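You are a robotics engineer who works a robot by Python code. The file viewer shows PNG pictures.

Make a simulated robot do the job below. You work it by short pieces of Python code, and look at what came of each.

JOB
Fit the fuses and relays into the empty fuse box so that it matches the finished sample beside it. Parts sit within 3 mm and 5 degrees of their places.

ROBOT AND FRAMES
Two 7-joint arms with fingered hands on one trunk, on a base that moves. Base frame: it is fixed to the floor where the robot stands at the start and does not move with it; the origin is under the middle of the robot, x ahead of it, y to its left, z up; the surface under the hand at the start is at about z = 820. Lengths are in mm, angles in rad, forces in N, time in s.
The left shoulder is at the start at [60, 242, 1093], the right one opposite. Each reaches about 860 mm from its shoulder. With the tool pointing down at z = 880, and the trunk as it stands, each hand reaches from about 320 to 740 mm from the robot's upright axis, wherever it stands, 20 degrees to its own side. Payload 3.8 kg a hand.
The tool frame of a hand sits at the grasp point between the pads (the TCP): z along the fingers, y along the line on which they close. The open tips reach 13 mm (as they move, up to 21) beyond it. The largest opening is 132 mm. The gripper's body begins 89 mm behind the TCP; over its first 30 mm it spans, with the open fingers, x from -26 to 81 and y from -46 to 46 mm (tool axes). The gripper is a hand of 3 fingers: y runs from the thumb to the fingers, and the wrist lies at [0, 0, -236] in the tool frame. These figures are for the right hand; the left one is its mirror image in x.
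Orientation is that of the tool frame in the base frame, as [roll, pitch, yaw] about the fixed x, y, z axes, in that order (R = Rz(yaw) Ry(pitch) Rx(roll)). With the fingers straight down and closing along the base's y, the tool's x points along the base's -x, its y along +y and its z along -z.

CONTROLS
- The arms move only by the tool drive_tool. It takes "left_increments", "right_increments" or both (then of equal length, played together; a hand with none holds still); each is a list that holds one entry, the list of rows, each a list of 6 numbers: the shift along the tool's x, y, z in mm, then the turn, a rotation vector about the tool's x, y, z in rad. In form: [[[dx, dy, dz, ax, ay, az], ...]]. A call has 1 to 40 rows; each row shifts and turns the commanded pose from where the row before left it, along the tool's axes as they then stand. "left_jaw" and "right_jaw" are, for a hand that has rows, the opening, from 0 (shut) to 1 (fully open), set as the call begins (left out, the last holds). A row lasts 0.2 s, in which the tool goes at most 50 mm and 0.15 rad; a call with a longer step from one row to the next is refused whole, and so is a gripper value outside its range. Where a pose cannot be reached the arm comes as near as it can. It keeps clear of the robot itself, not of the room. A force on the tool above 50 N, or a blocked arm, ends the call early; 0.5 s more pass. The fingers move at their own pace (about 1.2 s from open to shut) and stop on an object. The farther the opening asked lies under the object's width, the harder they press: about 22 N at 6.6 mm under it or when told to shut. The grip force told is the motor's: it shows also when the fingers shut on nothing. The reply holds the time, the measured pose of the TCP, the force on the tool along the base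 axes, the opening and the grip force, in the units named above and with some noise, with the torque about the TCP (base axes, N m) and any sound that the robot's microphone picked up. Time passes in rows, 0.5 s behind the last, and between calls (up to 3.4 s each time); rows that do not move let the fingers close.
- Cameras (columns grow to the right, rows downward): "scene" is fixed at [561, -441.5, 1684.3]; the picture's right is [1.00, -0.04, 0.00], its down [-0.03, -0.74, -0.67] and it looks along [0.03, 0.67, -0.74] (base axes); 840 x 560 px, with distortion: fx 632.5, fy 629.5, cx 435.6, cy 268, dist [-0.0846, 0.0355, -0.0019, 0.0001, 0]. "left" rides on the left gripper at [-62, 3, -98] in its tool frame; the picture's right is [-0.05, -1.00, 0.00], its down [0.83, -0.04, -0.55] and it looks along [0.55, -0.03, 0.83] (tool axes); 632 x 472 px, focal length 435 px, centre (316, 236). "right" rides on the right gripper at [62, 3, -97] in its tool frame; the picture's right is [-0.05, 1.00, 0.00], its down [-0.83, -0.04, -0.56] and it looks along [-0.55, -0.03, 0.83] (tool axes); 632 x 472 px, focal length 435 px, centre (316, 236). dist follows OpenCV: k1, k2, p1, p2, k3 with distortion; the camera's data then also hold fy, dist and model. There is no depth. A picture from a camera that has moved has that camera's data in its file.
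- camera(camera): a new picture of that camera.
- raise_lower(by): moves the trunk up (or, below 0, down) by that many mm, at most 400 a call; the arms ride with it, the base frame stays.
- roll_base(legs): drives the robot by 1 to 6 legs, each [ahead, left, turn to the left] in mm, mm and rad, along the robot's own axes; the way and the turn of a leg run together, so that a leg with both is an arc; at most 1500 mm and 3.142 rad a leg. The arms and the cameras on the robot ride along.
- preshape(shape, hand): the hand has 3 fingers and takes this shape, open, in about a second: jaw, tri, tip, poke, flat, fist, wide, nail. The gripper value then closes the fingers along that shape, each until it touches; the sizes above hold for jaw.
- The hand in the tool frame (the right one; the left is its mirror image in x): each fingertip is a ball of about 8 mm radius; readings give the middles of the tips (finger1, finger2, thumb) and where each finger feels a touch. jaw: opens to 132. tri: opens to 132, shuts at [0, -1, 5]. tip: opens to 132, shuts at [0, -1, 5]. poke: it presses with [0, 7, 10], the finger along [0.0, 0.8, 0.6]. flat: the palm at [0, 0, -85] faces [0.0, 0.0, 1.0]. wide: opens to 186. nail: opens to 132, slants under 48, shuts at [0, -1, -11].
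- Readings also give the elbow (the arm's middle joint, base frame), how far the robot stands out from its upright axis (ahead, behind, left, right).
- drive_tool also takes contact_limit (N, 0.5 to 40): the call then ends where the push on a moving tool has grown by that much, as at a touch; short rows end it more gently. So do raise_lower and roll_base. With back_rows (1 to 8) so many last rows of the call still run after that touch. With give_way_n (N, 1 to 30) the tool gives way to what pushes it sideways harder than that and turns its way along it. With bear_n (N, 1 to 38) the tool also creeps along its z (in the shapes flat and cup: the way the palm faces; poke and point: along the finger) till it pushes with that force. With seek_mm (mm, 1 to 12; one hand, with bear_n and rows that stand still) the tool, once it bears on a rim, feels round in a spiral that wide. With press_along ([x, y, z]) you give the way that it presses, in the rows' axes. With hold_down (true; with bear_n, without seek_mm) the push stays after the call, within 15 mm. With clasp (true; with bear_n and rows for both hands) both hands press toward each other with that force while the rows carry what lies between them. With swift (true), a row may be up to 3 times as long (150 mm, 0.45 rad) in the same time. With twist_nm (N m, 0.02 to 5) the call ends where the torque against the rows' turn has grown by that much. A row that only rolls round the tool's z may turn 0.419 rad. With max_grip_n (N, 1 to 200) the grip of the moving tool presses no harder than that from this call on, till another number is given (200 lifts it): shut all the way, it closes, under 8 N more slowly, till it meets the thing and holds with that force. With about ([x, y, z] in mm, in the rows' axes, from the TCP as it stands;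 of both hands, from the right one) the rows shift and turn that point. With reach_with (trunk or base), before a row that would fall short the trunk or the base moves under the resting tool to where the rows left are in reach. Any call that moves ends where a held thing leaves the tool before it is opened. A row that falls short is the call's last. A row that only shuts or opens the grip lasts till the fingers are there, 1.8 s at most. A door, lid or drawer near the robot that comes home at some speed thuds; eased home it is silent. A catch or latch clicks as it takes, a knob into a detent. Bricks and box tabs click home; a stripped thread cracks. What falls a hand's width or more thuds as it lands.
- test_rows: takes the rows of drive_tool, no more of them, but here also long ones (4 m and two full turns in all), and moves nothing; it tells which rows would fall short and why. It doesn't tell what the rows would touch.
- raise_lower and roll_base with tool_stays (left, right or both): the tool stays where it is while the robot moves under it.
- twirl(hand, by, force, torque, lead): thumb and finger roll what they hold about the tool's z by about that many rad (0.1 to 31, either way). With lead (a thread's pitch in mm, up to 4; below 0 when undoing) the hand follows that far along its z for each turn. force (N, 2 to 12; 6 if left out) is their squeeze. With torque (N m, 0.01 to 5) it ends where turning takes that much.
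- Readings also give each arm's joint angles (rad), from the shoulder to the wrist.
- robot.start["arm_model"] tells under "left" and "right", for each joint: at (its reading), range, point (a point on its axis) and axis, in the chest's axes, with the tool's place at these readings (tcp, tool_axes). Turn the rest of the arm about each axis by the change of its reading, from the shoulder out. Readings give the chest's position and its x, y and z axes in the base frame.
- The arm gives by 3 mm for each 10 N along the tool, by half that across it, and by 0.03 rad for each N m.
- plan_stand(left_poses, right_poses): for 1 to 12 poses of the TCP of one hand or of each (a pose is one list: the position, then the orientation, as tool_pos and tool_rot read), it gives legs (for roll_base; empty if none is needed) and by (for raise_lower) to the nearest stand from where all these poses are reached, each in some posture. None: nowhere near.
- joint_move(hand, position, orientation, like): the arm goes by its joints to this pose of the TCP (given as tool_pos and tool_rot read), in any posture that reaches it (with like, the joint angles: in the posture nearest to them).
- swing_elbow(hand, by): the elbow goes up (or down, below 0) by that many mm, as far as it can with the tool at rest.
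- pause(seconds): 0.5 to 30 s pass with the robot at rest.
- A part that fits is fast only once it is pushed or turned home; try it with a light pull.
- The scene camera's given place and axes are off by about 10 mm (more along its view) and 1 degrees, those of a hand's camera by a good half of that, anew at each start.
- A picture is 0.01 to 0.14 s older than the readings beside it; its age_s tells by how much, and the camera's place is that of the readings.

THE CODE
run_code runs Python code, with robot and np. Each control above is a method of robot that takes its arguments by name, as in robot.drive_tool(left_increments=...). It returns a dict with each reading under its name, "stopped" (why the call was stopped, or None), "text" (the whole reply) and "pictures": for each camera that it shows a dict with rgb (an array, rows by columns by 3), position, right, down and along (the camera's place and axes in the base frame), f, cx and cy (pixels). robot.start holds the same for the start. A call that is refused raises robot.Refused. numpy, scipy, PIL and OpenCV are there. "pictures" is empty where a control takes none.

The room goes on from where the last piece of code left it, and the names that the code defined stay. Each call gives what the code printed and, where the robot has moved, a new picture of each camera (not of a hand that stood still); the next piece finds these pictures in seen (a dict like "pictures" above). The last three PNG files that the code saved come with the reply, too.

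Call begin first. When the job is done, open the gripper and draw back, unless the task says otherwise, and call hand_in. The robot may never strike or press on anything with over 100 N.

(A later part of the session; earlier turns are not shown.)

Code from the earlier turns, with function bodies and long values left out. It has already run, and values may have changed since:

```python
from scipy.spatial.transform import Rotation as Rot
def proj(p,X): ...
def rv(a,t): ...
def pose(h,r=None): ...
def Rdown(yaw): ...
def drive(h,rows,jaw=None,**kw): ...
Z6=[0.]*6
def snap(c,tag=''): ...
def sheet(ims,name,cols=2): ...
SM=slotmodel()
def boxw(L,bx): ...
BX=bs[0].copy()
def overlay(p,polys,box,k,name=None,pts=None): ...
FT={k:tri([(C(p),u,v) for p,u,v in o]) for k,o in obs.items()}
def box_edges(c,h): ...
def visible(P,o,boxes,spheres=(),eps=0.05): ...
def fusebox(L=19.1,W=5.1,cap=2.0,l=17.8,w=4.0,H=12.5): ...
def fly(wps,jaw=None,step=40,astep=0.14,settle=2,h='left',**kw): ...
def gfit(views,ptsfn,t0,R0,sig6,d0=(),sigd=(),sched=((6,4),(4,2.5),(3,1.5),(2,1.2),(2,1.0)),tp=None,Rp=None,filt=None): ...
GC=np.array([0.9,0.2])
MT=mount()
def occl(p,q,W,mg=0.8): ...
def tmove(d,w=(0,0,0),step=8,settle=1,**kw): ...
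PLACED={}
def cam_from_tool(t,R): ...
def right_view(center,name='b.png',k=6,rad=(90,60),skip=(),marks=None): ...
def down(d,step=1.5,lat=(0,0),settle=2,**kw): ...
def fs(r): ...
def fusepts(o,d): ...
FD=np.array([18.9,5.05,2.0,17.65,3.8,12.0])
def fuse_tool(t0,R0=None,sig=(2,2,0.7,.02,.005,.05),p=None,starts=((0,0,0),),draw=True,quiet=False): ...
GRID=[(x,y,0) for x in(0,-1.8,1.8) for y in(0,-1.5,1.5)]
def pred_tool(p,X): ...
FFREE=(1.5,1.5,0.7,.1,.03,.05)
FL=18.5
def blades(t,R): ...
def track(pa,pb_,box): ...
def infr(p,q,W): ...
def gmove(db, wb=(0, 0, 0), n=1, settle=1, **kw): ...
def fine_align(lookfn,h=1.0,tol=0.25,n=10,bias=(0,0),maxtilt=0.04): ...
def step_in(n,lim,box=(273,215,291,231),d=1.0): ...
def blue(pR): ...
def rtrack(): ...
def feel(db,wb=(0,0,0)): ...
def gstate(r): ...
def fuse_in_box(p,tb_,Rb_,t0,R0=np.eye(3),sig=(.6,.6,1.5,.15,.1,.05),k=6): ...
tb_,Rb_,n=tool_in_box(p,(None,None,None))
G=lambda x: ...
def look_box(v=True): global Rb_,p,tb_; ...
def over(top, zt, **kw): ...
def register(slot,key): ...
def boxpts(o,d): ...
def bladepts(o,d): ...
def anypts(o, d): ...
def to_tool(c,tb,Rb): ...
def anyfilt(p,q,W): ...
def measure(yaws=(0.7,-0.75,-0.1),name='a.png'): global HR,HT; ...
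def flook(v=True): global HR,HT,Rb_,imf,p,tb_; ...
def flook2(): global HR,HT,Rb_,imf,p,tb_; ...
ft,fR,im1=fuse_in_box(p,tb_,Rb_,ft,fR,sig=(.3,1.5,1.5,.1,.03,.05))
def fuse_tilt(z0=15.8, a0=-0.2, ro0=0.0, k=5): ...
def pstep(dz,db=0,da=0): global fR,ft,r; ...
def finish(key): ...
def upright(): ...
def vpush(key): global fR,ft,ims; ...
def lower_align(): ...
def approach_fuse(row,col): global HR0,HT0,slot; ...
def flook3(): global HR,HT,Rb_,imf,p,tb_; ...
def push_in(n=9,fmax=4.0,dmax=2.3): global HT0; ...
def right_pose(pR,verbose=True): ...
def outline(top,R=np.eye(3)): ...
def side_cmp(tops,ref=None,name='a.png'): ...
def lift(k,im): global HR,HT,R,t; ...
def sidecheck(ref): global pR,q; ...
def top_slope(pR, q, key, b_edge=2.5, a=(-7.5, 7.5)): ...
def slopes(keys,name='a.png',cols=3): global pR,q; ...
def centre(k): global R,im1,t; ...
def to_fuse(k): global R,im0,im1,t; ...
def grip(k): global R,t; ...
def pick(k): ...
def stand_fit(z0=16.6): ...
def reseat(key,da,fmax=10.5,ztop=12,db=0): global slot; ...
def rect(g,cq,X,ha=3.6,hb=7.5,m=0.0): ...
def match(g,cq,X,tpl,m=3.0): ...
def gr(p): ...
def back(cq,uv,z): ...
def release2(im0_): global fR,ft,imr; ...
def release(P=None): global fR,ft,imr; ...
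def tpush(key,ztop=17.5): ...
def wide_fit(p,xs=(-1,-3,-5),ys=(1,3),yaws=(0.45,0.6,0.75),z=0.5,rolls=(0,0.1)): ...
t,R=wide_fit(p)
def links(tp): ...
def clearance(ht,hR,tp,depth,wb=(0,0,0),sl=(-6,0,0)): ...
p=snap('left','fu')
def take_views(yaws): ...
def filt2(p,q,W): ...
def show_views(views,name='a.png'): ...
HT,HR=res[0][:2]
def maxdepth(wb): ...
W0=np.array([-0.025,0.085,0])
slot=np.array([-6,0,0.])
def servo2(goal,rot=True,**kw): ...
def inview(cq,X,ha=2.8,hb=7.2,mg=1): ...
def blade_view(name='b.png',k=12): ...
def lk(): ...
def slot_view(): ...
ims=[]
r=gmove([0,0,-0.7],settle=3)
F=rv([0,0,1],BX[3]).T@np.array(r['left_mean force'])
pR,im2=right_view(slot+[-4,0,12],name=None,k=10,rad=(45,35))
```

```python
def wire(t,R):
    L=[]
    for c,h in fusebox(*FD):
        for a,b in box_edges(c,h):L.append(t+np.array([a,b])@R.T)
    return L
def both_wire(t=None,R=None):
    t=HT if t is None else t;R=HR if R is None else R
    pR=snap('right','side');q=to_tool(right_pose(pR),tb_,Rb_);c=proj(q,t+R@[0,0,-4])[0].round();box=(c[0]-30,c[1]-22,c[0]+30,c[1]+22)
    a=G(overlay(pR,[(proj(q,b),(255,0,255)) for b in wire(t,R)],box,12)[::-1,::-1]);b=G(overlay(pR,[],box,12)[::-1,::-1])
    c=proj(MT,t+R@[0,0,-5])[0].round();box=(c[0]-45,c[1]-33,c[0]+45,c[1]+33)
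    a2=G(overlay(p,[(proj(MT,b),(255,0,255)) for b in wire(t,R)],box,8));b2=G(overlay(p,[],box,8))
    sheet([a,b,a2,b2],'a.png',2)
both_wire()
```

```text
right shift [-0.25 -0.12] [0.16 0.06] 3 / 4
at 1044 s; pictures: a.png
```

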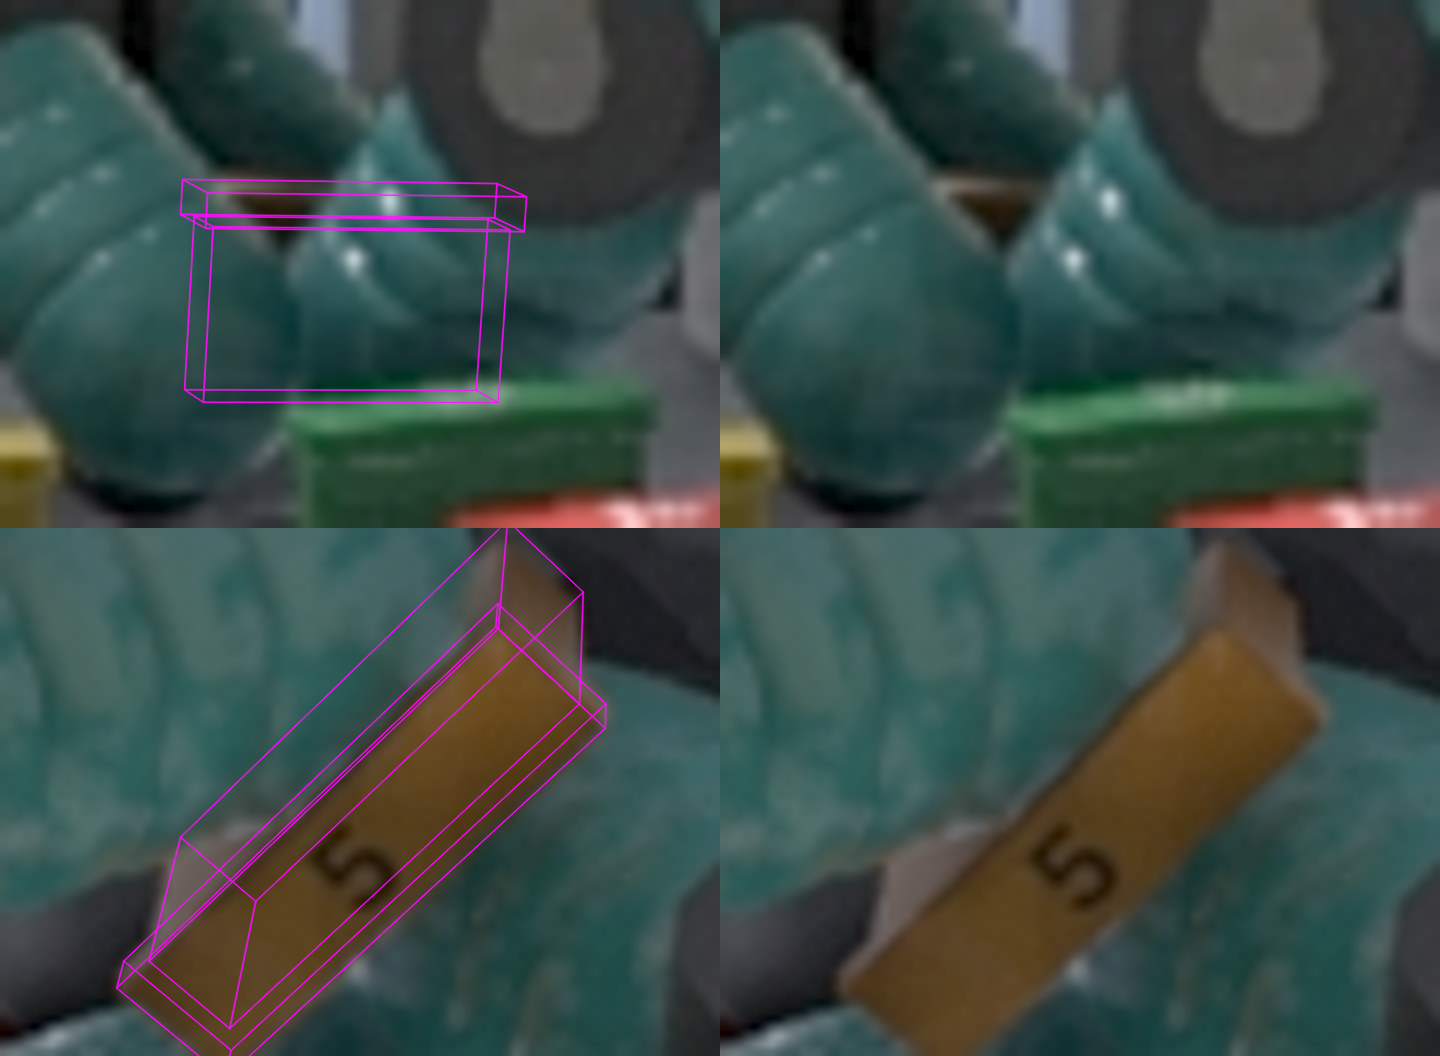

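```python
r=gmove([-1.5,-0.2,0.0],[0,-0.04,0],n=2,settle=3);P,w=flook3();F=rv([0,0,1],BX[3]).T@np.array(r['left_mean force']);print('F',F.round(1),r.get('left_touch'),r['left_grasp_force'])
both_wire();sheet([slot_view()],'c.png',1)
```

```text
TOP [ 0.9 -0.2 17.3] TIP [-0.1 -0.5 -1.2] rot [-17.  55.   0.] | drift [ 0.3 -0.4 -0.1] q 0.6 tool [-0.6 -4.6 14.9] F [1.8 0.8 3.5] [[-6.8, 2.0, 4.6], [11.3, 8.7, 4.1], [-2.2, -1.4, 4.3]] 2.5
  right shift [-0.12 -0.12] [0.06 0.06] 3 / 4
at 1045 s; pictures: scene, a.png, c.png
```

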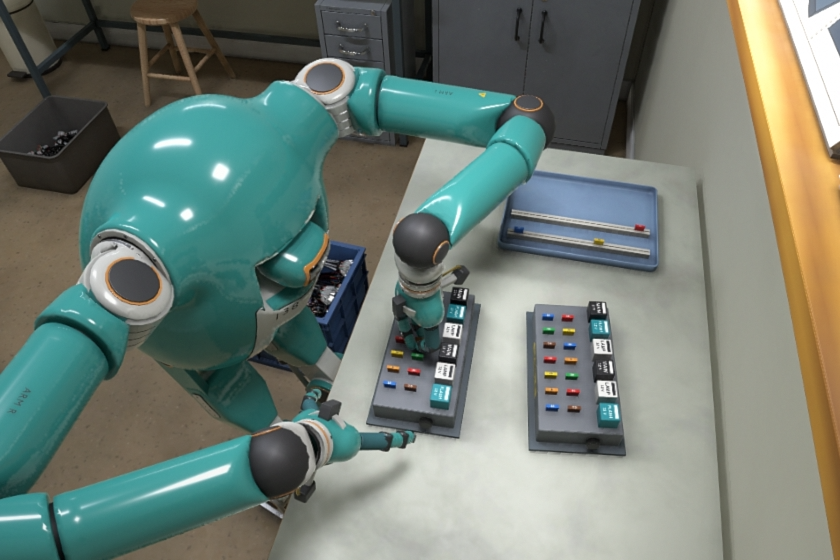

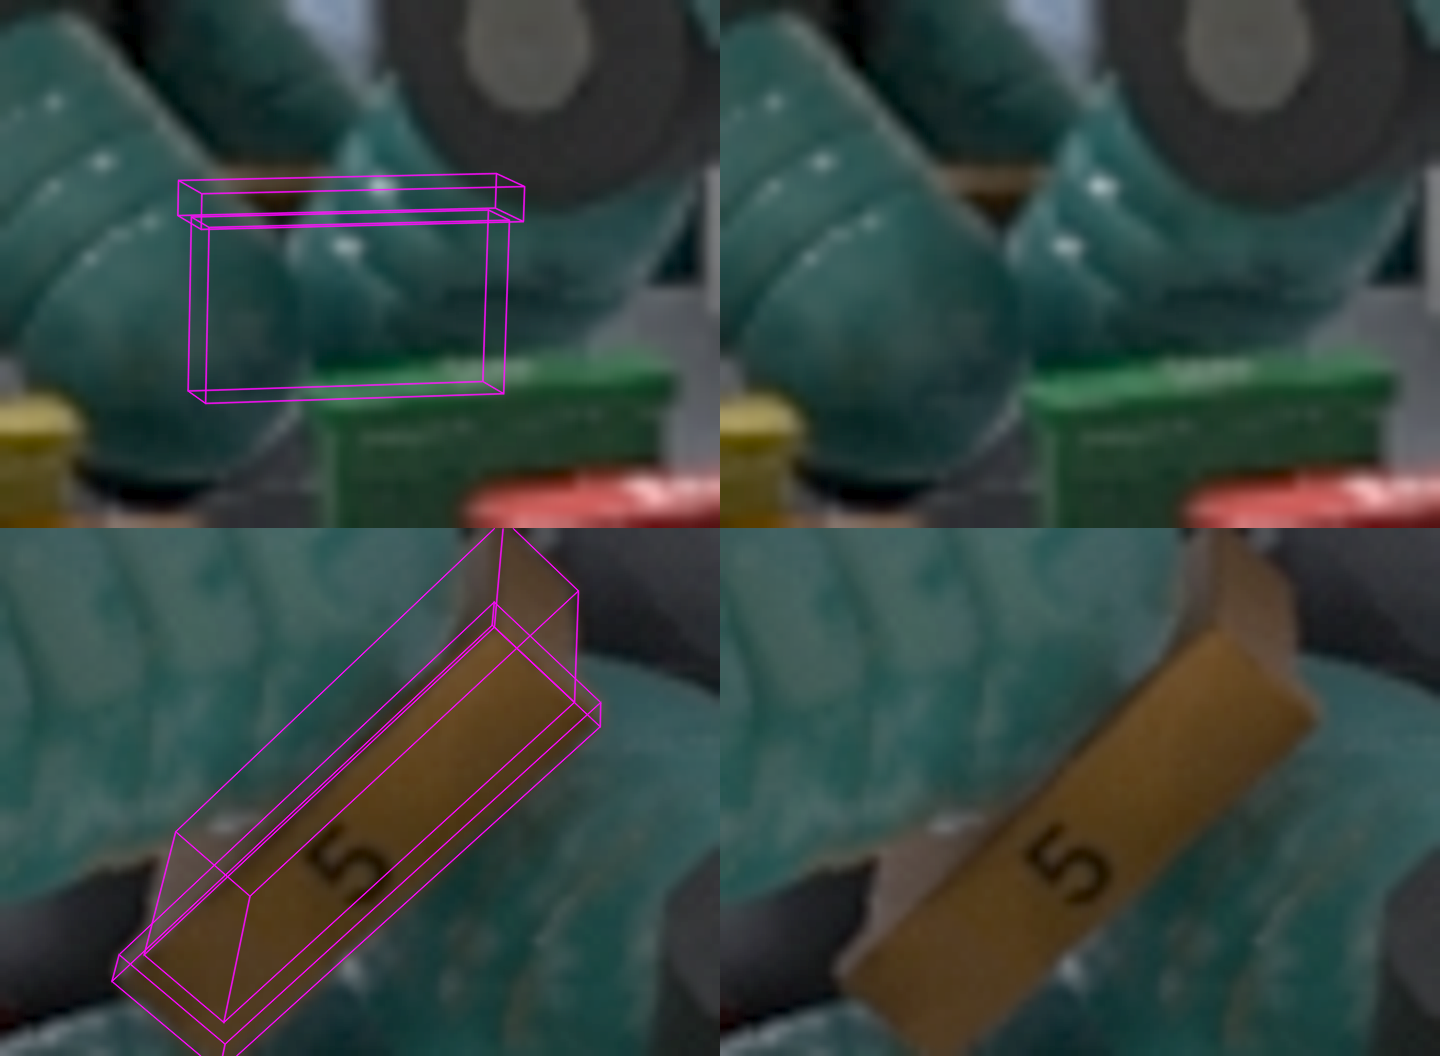

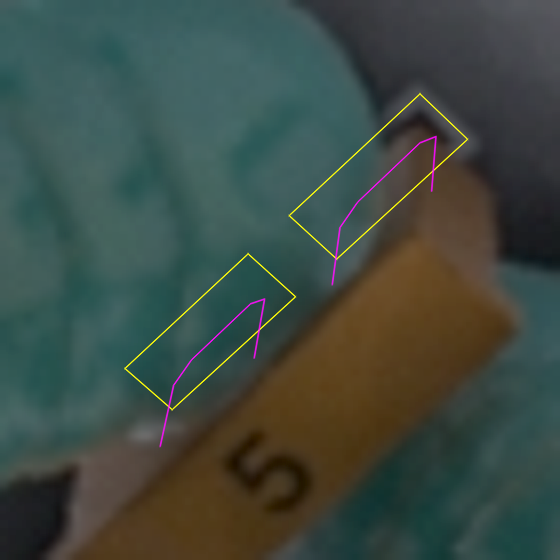

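```python
def clr(tn,Rn,tp,extra={}):
    out={}
    for k_,S_ in links(tp).items():
        X=S_[:,:3]@Rn.T+tn;b=[((X[:,2]-S_[:,3]).min(),'top')]
        for kk,(c,h) in {**PLACED,**extra}.items():b.append(((np.linalg.norm(np.maximum(np.abs(X-c)-h,0),axis=1)-S_[:,3]).min(),kk))
        b.sort();out[k_]=' '.join('%s %.1f'%(n,v) for v,n in b[:3])
    return out
r=robot.pause(seconds=0.5);tp=r['left_fingertips'];print(tp,r['left_touch'],r['left_mean force'])
EX={'me':(slot+[0.5,0,12],np.array([9,2,6]))}
print('now',clr(tb_,Rb_,tp,EX))
tpo=[[-12,10,5],[12,10,5],[0,-11,4]]
for dz in(0,1,2,3,4):print('open, lift',dz,clr(tb_+[0,0,dz],Rb_,tpo,EX))
Rp=rv([0,1,0],0.04)@Rb_;tq=tb_+[1.3,0.2,0.3];print('before',clr(tq,Rp,tp,EX))
for dz in(0,1,2,3):print('open, lift',dz,clr(tq+[0,0,dz],Rp,tpo,EX))
for tc in r['left_touch']:
    if tc:print(tb_+Rb_@np.array(tc))
```

```text
[[-12.9, 6.3, 4.7], [11.8, 3.0, 4.9], [0.4, -7.3, 3.7]] [[-6.5, 2.2, 5.4], [10.6, 8.6, 4.6], [-2.5, -0.2, 4.1]] [1.43, 0.45, 3.32]
now {'thumb': 'top -0.1 me -0.0 F1_4 3.7', 'f1': 'me -1.8 top 0.1 F0_2 11.0', 'f2': 'F0_3 -0.6 me -0.4 top 0.4'}
open, lift 0 {'thumb': 'top -0.3 F1_4 1.5 me 2.7', 'f1': 'top 0.3 me 0.9 F0_2 8.6', 'f2': 'F0_3 -4.2 me 0.5 top 0.7'}
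open, lift 1 {'thumb': 'top 0.7 F1_4 2.0 me 2.7', 'f1': 'me 0.9 top 1.3 F0_2 9.3', 'f2': 'F0_3 -3.6 me 0.5 top 1.7'}
open, lift 2 {'thumb': 'top 1.7 F1_4 2.6 me 2.7', 'f1': 'me 0.9 top 2.3 F0_2 10.0', 'f2': 'F0_3 -2.9 me 0.5 top 2.7'}
open, lift 3 {'thumb': 'me 2.7 top 2.7 F1_4 3.2', 'f1': 'me 0.9 top 3.3 F0_2 10.7', 'f2': 'F0_3 -2.3 me 0.5 top 3.7'}
open, lift 4 {'thumb': 'me 2.7 F1_4 3.5 top 3.7', 'f1': 'me 0.9 top 4.3 F0_2 11.4', 'f2': 'F0_3 -1.6 me 0.5 top 4.7'}
before {'thumb': 'me -0.2 top -0.2 F1_4 3.9', 'f1': 'me -1.6 top 0.1 F0_2 12.6', 'f2': 'me -1.6 top 1.0 F0_3 1.0'}
open, lift 0 {'thumb': 'top -0.4 F1_4 1.8 me 2.5', 'f1': 'top 0.3 me 1.1 F0_2 10.3', 'f2': 'F0_3 -2.5 me -0.6 top 1.5'}
open, lift 1 {'thumb': 'top 0.6 F1_4 2.3 me 2.5', 'f1': 'me 1.1 top 1.3 F0_2 10.9', 'f2': 'F0_3 -1.9 me -0.6 top 2.5'}
open, lift 2 {'thumb': 'top 1.6 me 2.5 F1_4 2.8', 'f1': 'me 1.1 top 2.3 F0_2 11.6', 'f2': 'F0_3 -1.3 me -0.6 top 3.5'}
open, lift 3 {'thumb': 'me 2.5 top 2.6 F1_4 3.3', 'f1': 'me 1.1 top 3.3 F0_2 12.3', 'f2': 'F0_3 -0.7 me -0.6 top 4.5'}
[-3.46  1.48  9.5 ]
[-20.44  -5.14  10.89]
[-4.79 -3.   10.76]
at 1045 s; pictures: scene
```

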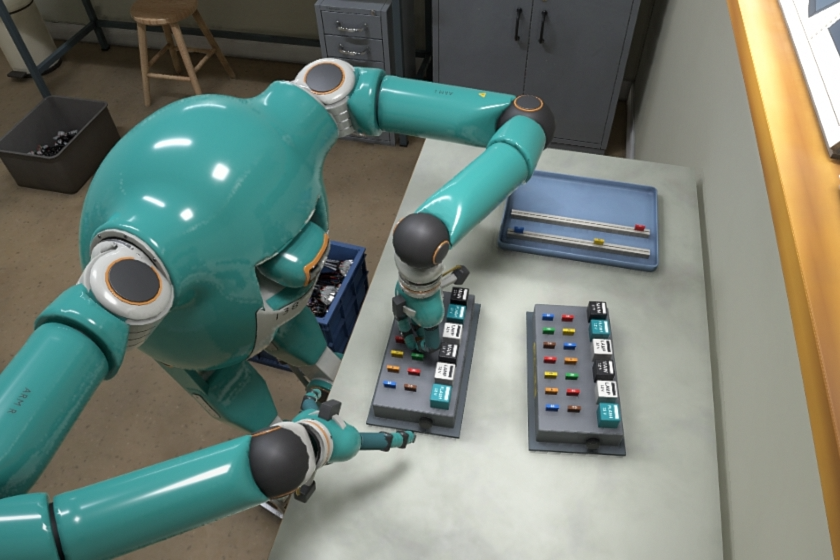

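```python
Rw=pose('left')[1];Bz=rv([0,0,1],BX[3])
rows=[[*map(float,Rw.T@Bz@np.array(v)),0,0,0] for v in ([0.2,0,0.6],[0.5,0,3.2],[0.3,0,3.0],[0,0,1.0])]+[Z6]*3
r=drive('left',rows,jaw=4.5/132);fs(r);print(r.get('left_touch'),r['left_fingertips'])
look_box();ft,fR,im0_=stand_fit(17.6)
both_wire(Rb_.T@(ft-tb_),Rb_.T@fR)
```

```text
t 1047.3 pos [551.9, 119.4, 889.3] F [0.42, -0.74, 0.32] T [0.03, -0.01, 0.01] w 2.5 g 0.1  []
[None, [13.5, 14.9, 12.0], None] [[-11.8, 9.9, 5.8], [12.1, 9.6, 5.9], [0.0, -12.2, 5.0]]
  tool in box [-6.62 -4.43 22.05] vs read [ 0.19  0.33 -0.54] drot [-2.5  0.9  0.7] slots 2 / 3 text 1 edges 285 0.3
  stands: top [-0.   -0.15 17.2 ] tip [ 0.13 -0.09 -1.3 ] rot [ 3. -7. 12.] q 0.38 105
  right shift [ 0.   -0.12] [0.12 0.06] 3 / 4
at 1047 s; pictures: scene, left, a.png
```

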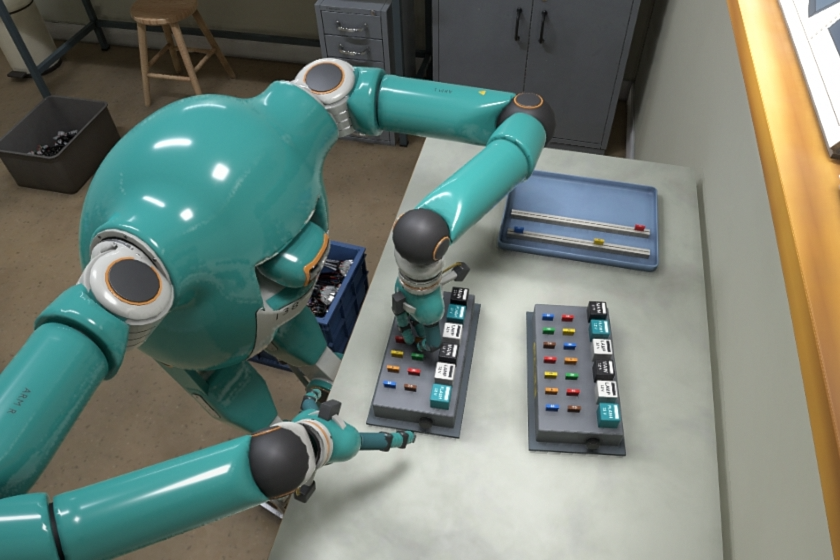

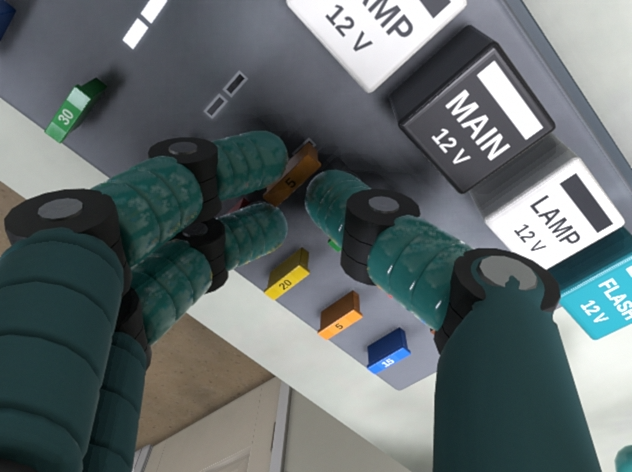

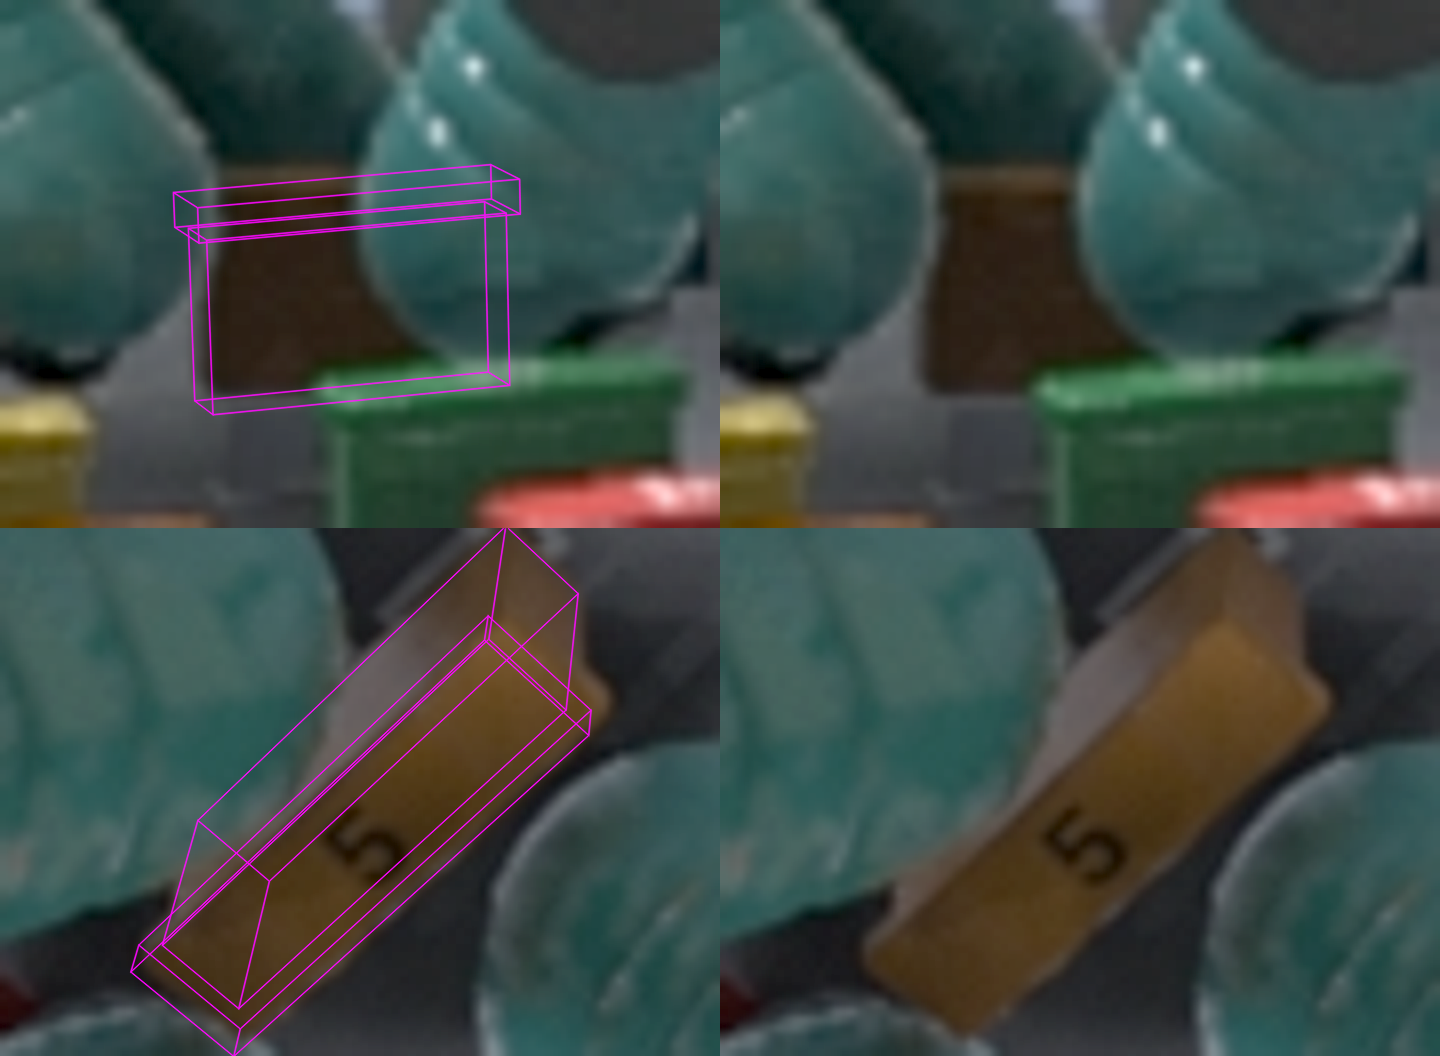

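```python
r=down(-9,step=2.25,settle=1);print(r.get('left_touch'));r=down(-12,step=4,settle=1)
fly([(boxw(slot+[0,0,43],BX)[0],Rdown(np.pi+BX[3]))],settle=3);r=drive('left',[Z6]*3,jaw=16/132,max_grip_n=200)
look_box();cq=cam_from_tool(tb_,Rb_);pR=snap('right','side');q=right_pose(pR)
fl=lambda p_,q_,W:occl(p_,q_,(W-tb_)@Rb_,0.3) if p_['cam']=='left' else visible(W,q_['position'],[v for v in PLACED.values()])
ft,fR,d,inf=gfit([(p,cq),(pR,q)],fusepts,slot+[1.2,-0.2,18.0],rv([0,1,0],0.06),(1,1,1,.08,.08,.04),filt=fl,sched=((3,2),(2,1.2),(2,1.0)))
print(ft-slot,ft+fR@[0,0,-FL]-slot,Rot.from_matrix(fR).as_rotvec(),inf['q'])
both_wire(Rb_.T@(ft-tb_),Rb_.T@fR);slopes(['F0_4','F0_3','F0_2'],name='b.png')
```

```text
None
  tool in box [-6.16 -0.46 42.65] vs read [ 0.25 -1.2  -0.56] drot [-0.   1.6  0.1] slots 2 / 4 text 4 edges 250 0.15
  right shift [ 0.   -0.12] [0.06 0.06] 3 / 4
[ 1.07 -0.12 17.75] [-0.08 -0.12 -0.72] [0.   0.06 0.01] 0.6428571428571429
  right shift [ 0.   -0.12] [0.06 0.06] 3 / 4
  right shift [ 0.   -0.12] [0.12 0.06] 3 / 4
at 1052 s; pictures: scene, left, a.png, b.png
```

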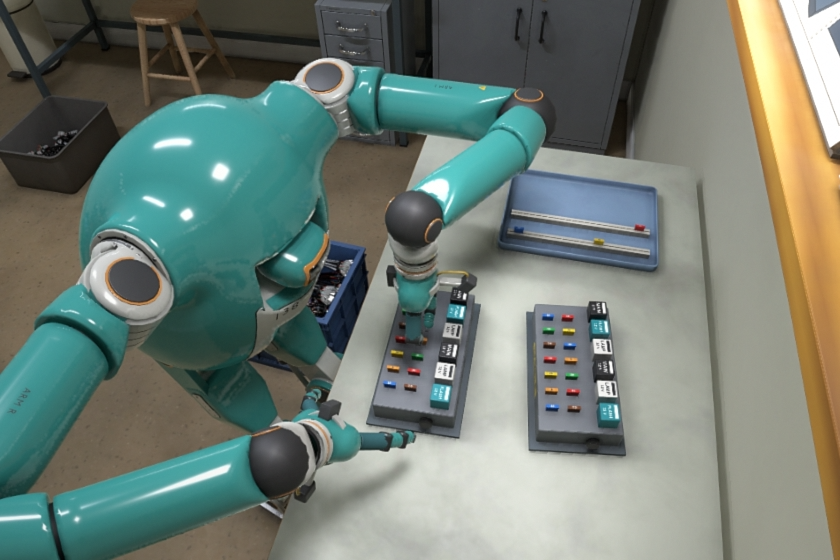

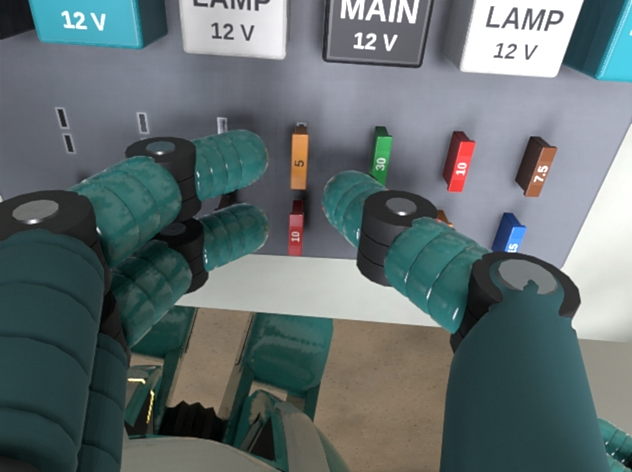

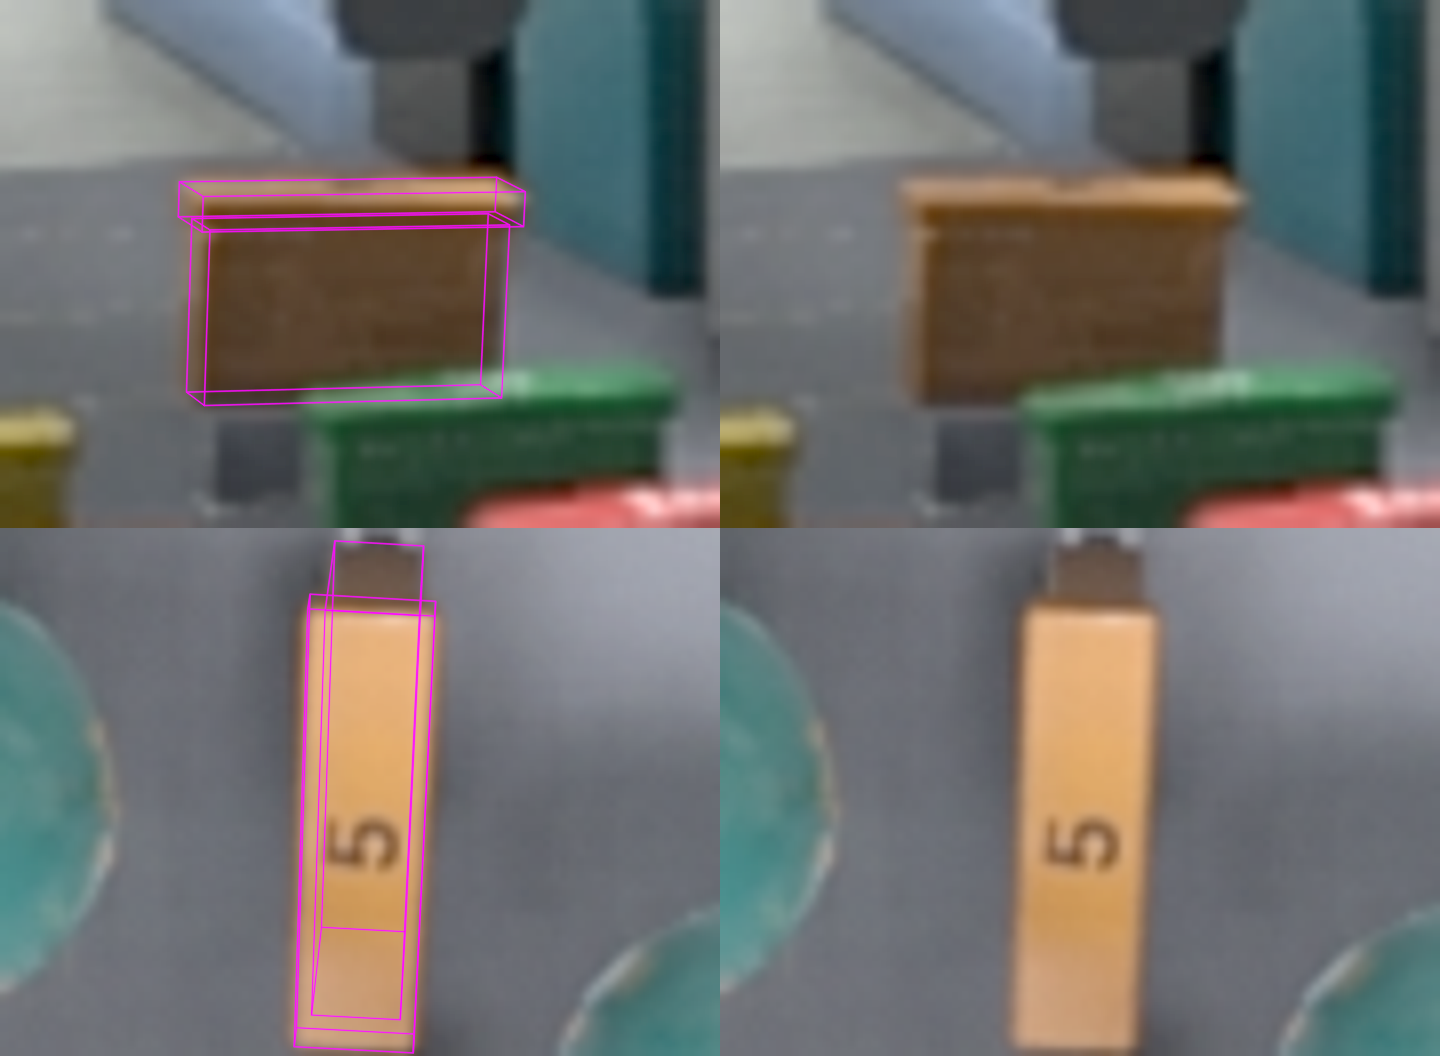

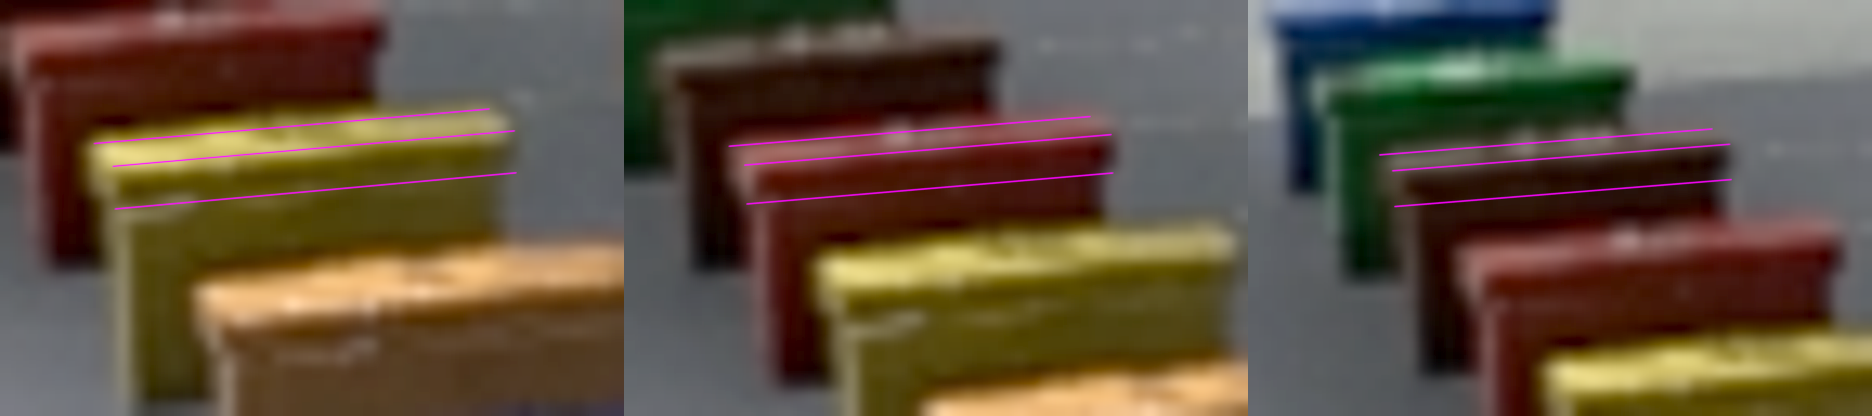

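```python
ft=ft*[1,1,1]-[1.0,0,0]
tpush('F1_3',ztop=18.3);slopes(['F1_4','F1_3'],name='c.png',cols=2)
```

```text
tips [[-12.0, 12.4, 4.9], [11.9, 11.7, 4.6], [0.1, -12.3, 3.9]]
  start offset [0.31 0.4  0.72]
  F [-0.2 -0.2  0.4] tool [-0.1 13.3 32.4] thumb y -12.3 off -0.4 None []
  F [-0.6 -0.4  2.4] tool [-0.8 12.8 31.5] thumb y -12.6 off -0.9 [None, None, [5.1, -13.5, 14.1]] []
  F [-0.3 -0.6  4.4] tool [-1.2 13.1 31.3] thumb y -12.9 off -0.6 [None, None, [0.0, -14.6, 15.5]] []
  F [-1.  -0.   4.8] tool [-1.  13.8 31.2] thumb y -12.9 off -0.0 [None, None, [3.1, -14.6, 14.4]] []
  F [-1.4 -0.3  5.7] tool [-0.6 13.2 30.3] thumb y -12.9 off -0.9 [None, None, [4.4, -14.6, 13.4]] []
  F [-1.6  0.2  6.7] tool [-0.6 13.6 29.9] thumb y -12.9 off -0.5 [None, None, [4.2, -14.1, 14.7]] []
  F [-1.6 -0.3  8.4] tool [-0.4 13.5 29. ] thumb y -12.9 off -0.6 [None, None, [1.7, -15.2, 14.2]] []
  F [-0.2  0.1  6.9] tool [-0.5 13.9 26.9] thumb y -12.9 off -0.2 [None, None, [-0.8, -15.2, 14.8]] ['heard: snap']
  F [-0.9  0.2  6.9] tool [-0.4 14.3 26.6] thumb y -13.5 off 0.1 [None, None, [1.1, -16.1, 15.3]] []
  F [ 0.1 -0.7  9.1] tool [-0.5 14.3 25.8] thumb y -13.2 off -0.0 [None, None, [-0.1, -13.6, 15.0]] []
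  F [-0.1 -0.6 11.3] tool [-0.5 14.  25.3] thumb y -13.2 off -0.4 [None, None, [-0.7, -13.5, 14.1]] []
  tool in box [-5.5   1.94 46.94] vs read [ 0.94 -0.47 -0.22] drot [-1.5  2.2 -0.1] slots 1 / 3 text 4 edges 256 0.15
  fuse top - slot [ 0.07 -0.17 11.64] rot [ 3. -7.  5.] q 0.98 96 sd [0.21 0.04 0.51]
  right shift [ 0.   -0.25] [0.16 0.1 ] 3 / 4
at 1071 s; pictures: scene, left, b.png, c.png
```

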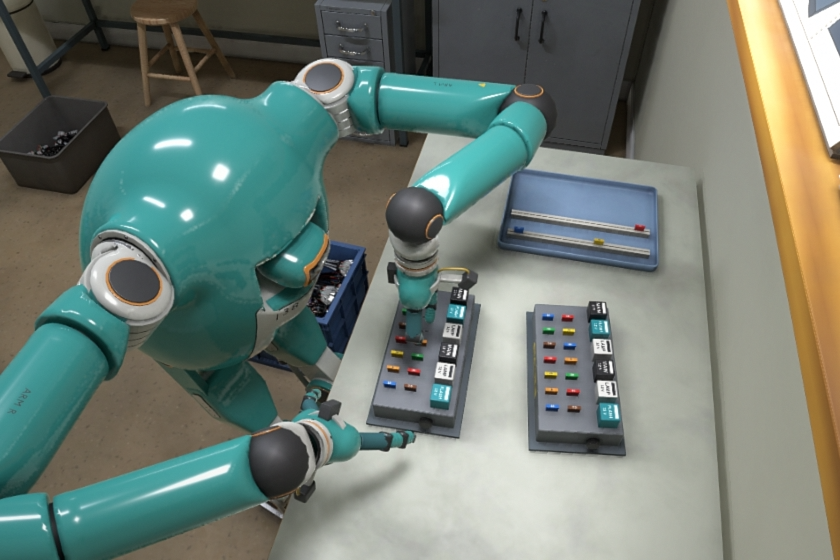

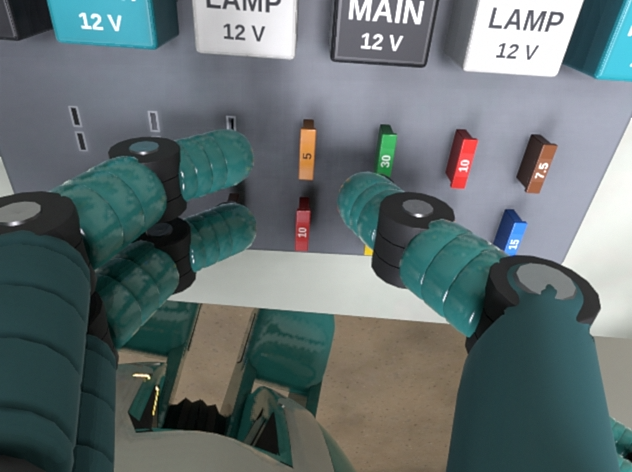

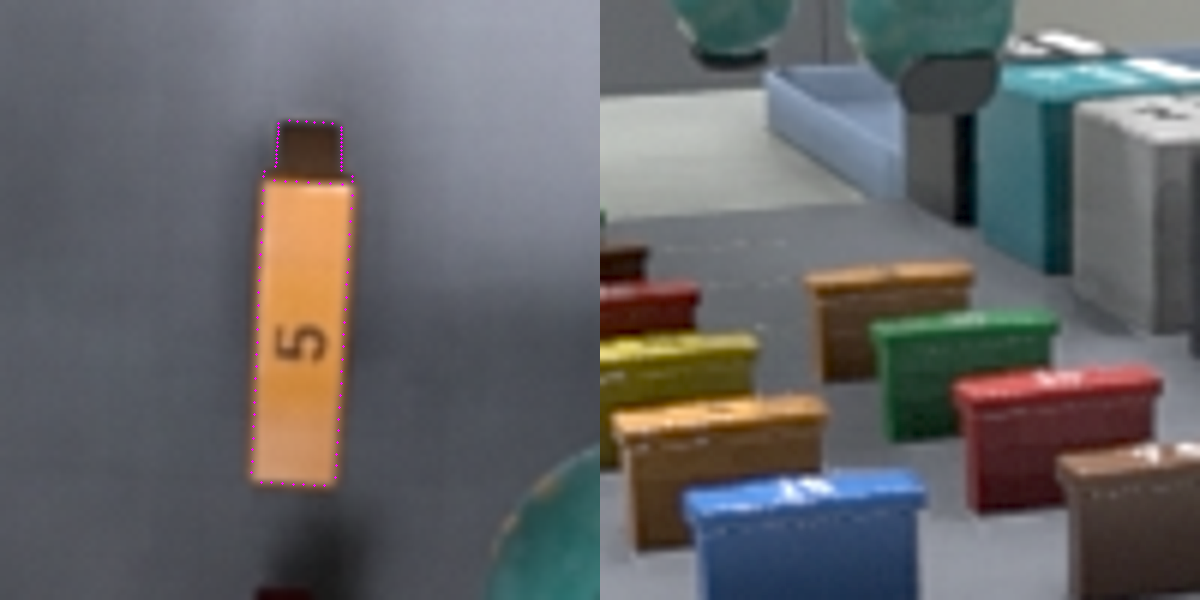

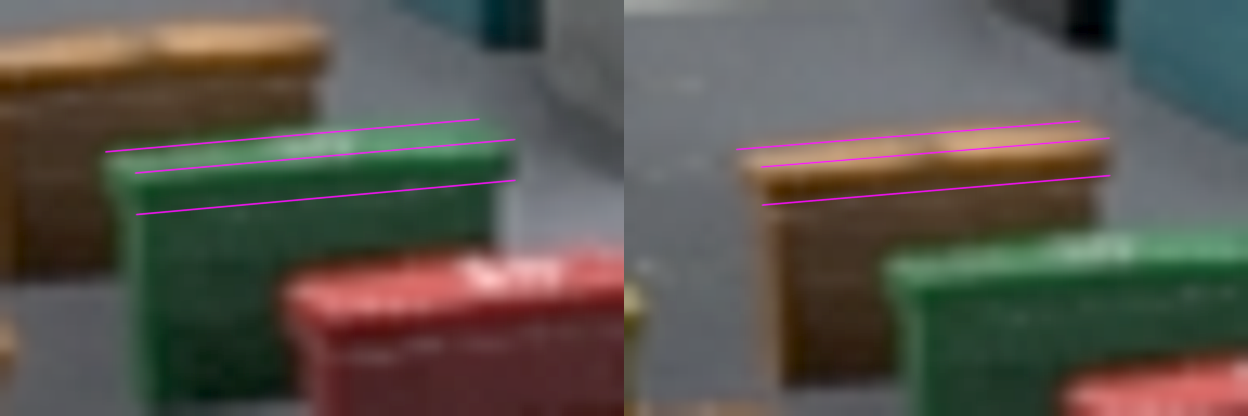

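```python
inv=lambda t:t[0]-0.62*(t[2]-1.2)
def centre(k):
    global t,R,im1
    tgt=np.array([GC[0],GC[1],1.3]);TS=(2,2,0.6,.015,.005,.01)
    for i in range(16):
        p=snap('left','fu');t,R,w,inf,im1=fuse_tool(np.r_[GC,pred_tool(p,FT[k])[2]],sig=TS,p=p,starts=GRID,quiet=True);e=t-tgt;print('   ',t,round(inv(t),2),round(inf['q'],2))
        assert inf['q']>0.45 and np.abs(e[:2]).max()<3.2 and abs(e[2])<5
        if abs(inv(t)-0.82)<0.3 and abs(e[1])<0.6 and abs(e[2])<0.75:return
        r=tmove(e*0.7,**(dict(contact_limit=4) if e[2]>2 else {}));assert not r['stopped']
    assert False
def grip(k):
    global t,R
    for j in range(4):
        r=drive('left',[Z6]*5,jaw=0,max_grip_n=5);tc=r.get('left_touch');print(tc,r['left_grasp_force'])
        t,R,w,inf,im=fuse_tool(t,R,FFREE,starts=GRID);sheet([im1,im],'b.png');print('  centring',round(inv(t),2))
        if tc and all(x is not None for x in tc) and abs(w[2])<0.07 and inf['q']>0.35 and 1.15<inv(t)<2.05:return lift(k,im)
        drive('left',[Z6]*3,jaw=14/132);centre(k)
    assert False
pick('b1');measure();r=robot.pause(seconds=0.5);print(r['left_grasp_force'],r['left_touch'])
```

```text
fuse in tool [ 1.54 -0.41 28.31] rot mrad [ 3. -6.  3.] q 0.58 96 tip [ 1.42 -0.48 46.81] sd [0.25 0.06 0.53] [11.  5.  8.]
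  fuse in tool [ 0.85  1.61 11.86] rot mrad [-1. -7.  0.] q 0.6 127 tip [ 0.72  1.63 30.36] sd [0.25 0.07 0.54] [9. 5. 8.]
    [ 1.93 -0.19  0.69] 2.25 0.6
    [ 0.52 -0.04  1.02] 0.63 0.56
[[-9.2, 3.6, 7.2], [9.1, 3.0, 4.1], [0.2, -2.2, 3.2]] 4.2
  fuse in tool [1.23 0.57 1.16] rot mrad [ 64. -20.  22.] q 0.72 76 tip [ 0.87 -0.62 19.62] sd [0.28 0.05 0.5 ] [16. 12.  8.]
  centring 1.25
[[-10.5, 0.7, 3.4], [8.8, 3.0, 3.2], [-1.0, -2.8, 2.6]] 4.3
  fuse in tool [1.14 0.24 0.87] rot mrad [ 77. -26.  78.] q 0.6 106 tip [ 0.72 -1.2  19.31] sd [0.28 0.06 0.51] [11. 11.  8.]
  tool in box [-46.36 -70.8   55.48] vs read [ 0.23  0.18 -0.3 ] drot [-0.   1.4 -0.9] slots 0 / 0 text 0 edges 295 0.18
  right shift [0. 0.] [0.05 0.05] 4 / 4
  tool in box [-46.24 -74.16  54.42] vs read [-0.76 -1.59  0.83] drot [ 3.  -0.5 -1.1] slots 0 / 0 text 0 edges 254 0.17
  right shift [-0.12  0.  ] [0.06 0.06] 3 / 4
  tool in box [-45.95 -73.69  56.2 ] vs read [ 0.22 -0.75  0.33] drot [ 0.3 -3.4  3.3] slots 0 / 0 text 0 edges 453 0.27
  right shift [0. 0.] [0.06 0.  ] 3 / 4
  fuse in tool [0.81 0.06 0.92] rot mrad [ 59. -23.  92.] q 0.64 81 tip [ 0.44 -1.04 19.38] sd [0.24 0.05 0.4 ] [14.  8.  9.]
  MEASURED [ 0.01  0.01 -0.32] [49. -7. 94.] tip [-0.08 -0.91 18.16] q 0.62 120
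3.3 [[-10.5, 0.7, 3.5], [8.6, 3.1, 2.4], [-0.8, -3.5, 2.3]]
at 1089 s; pictures: scene, left, b.png, a.png
```

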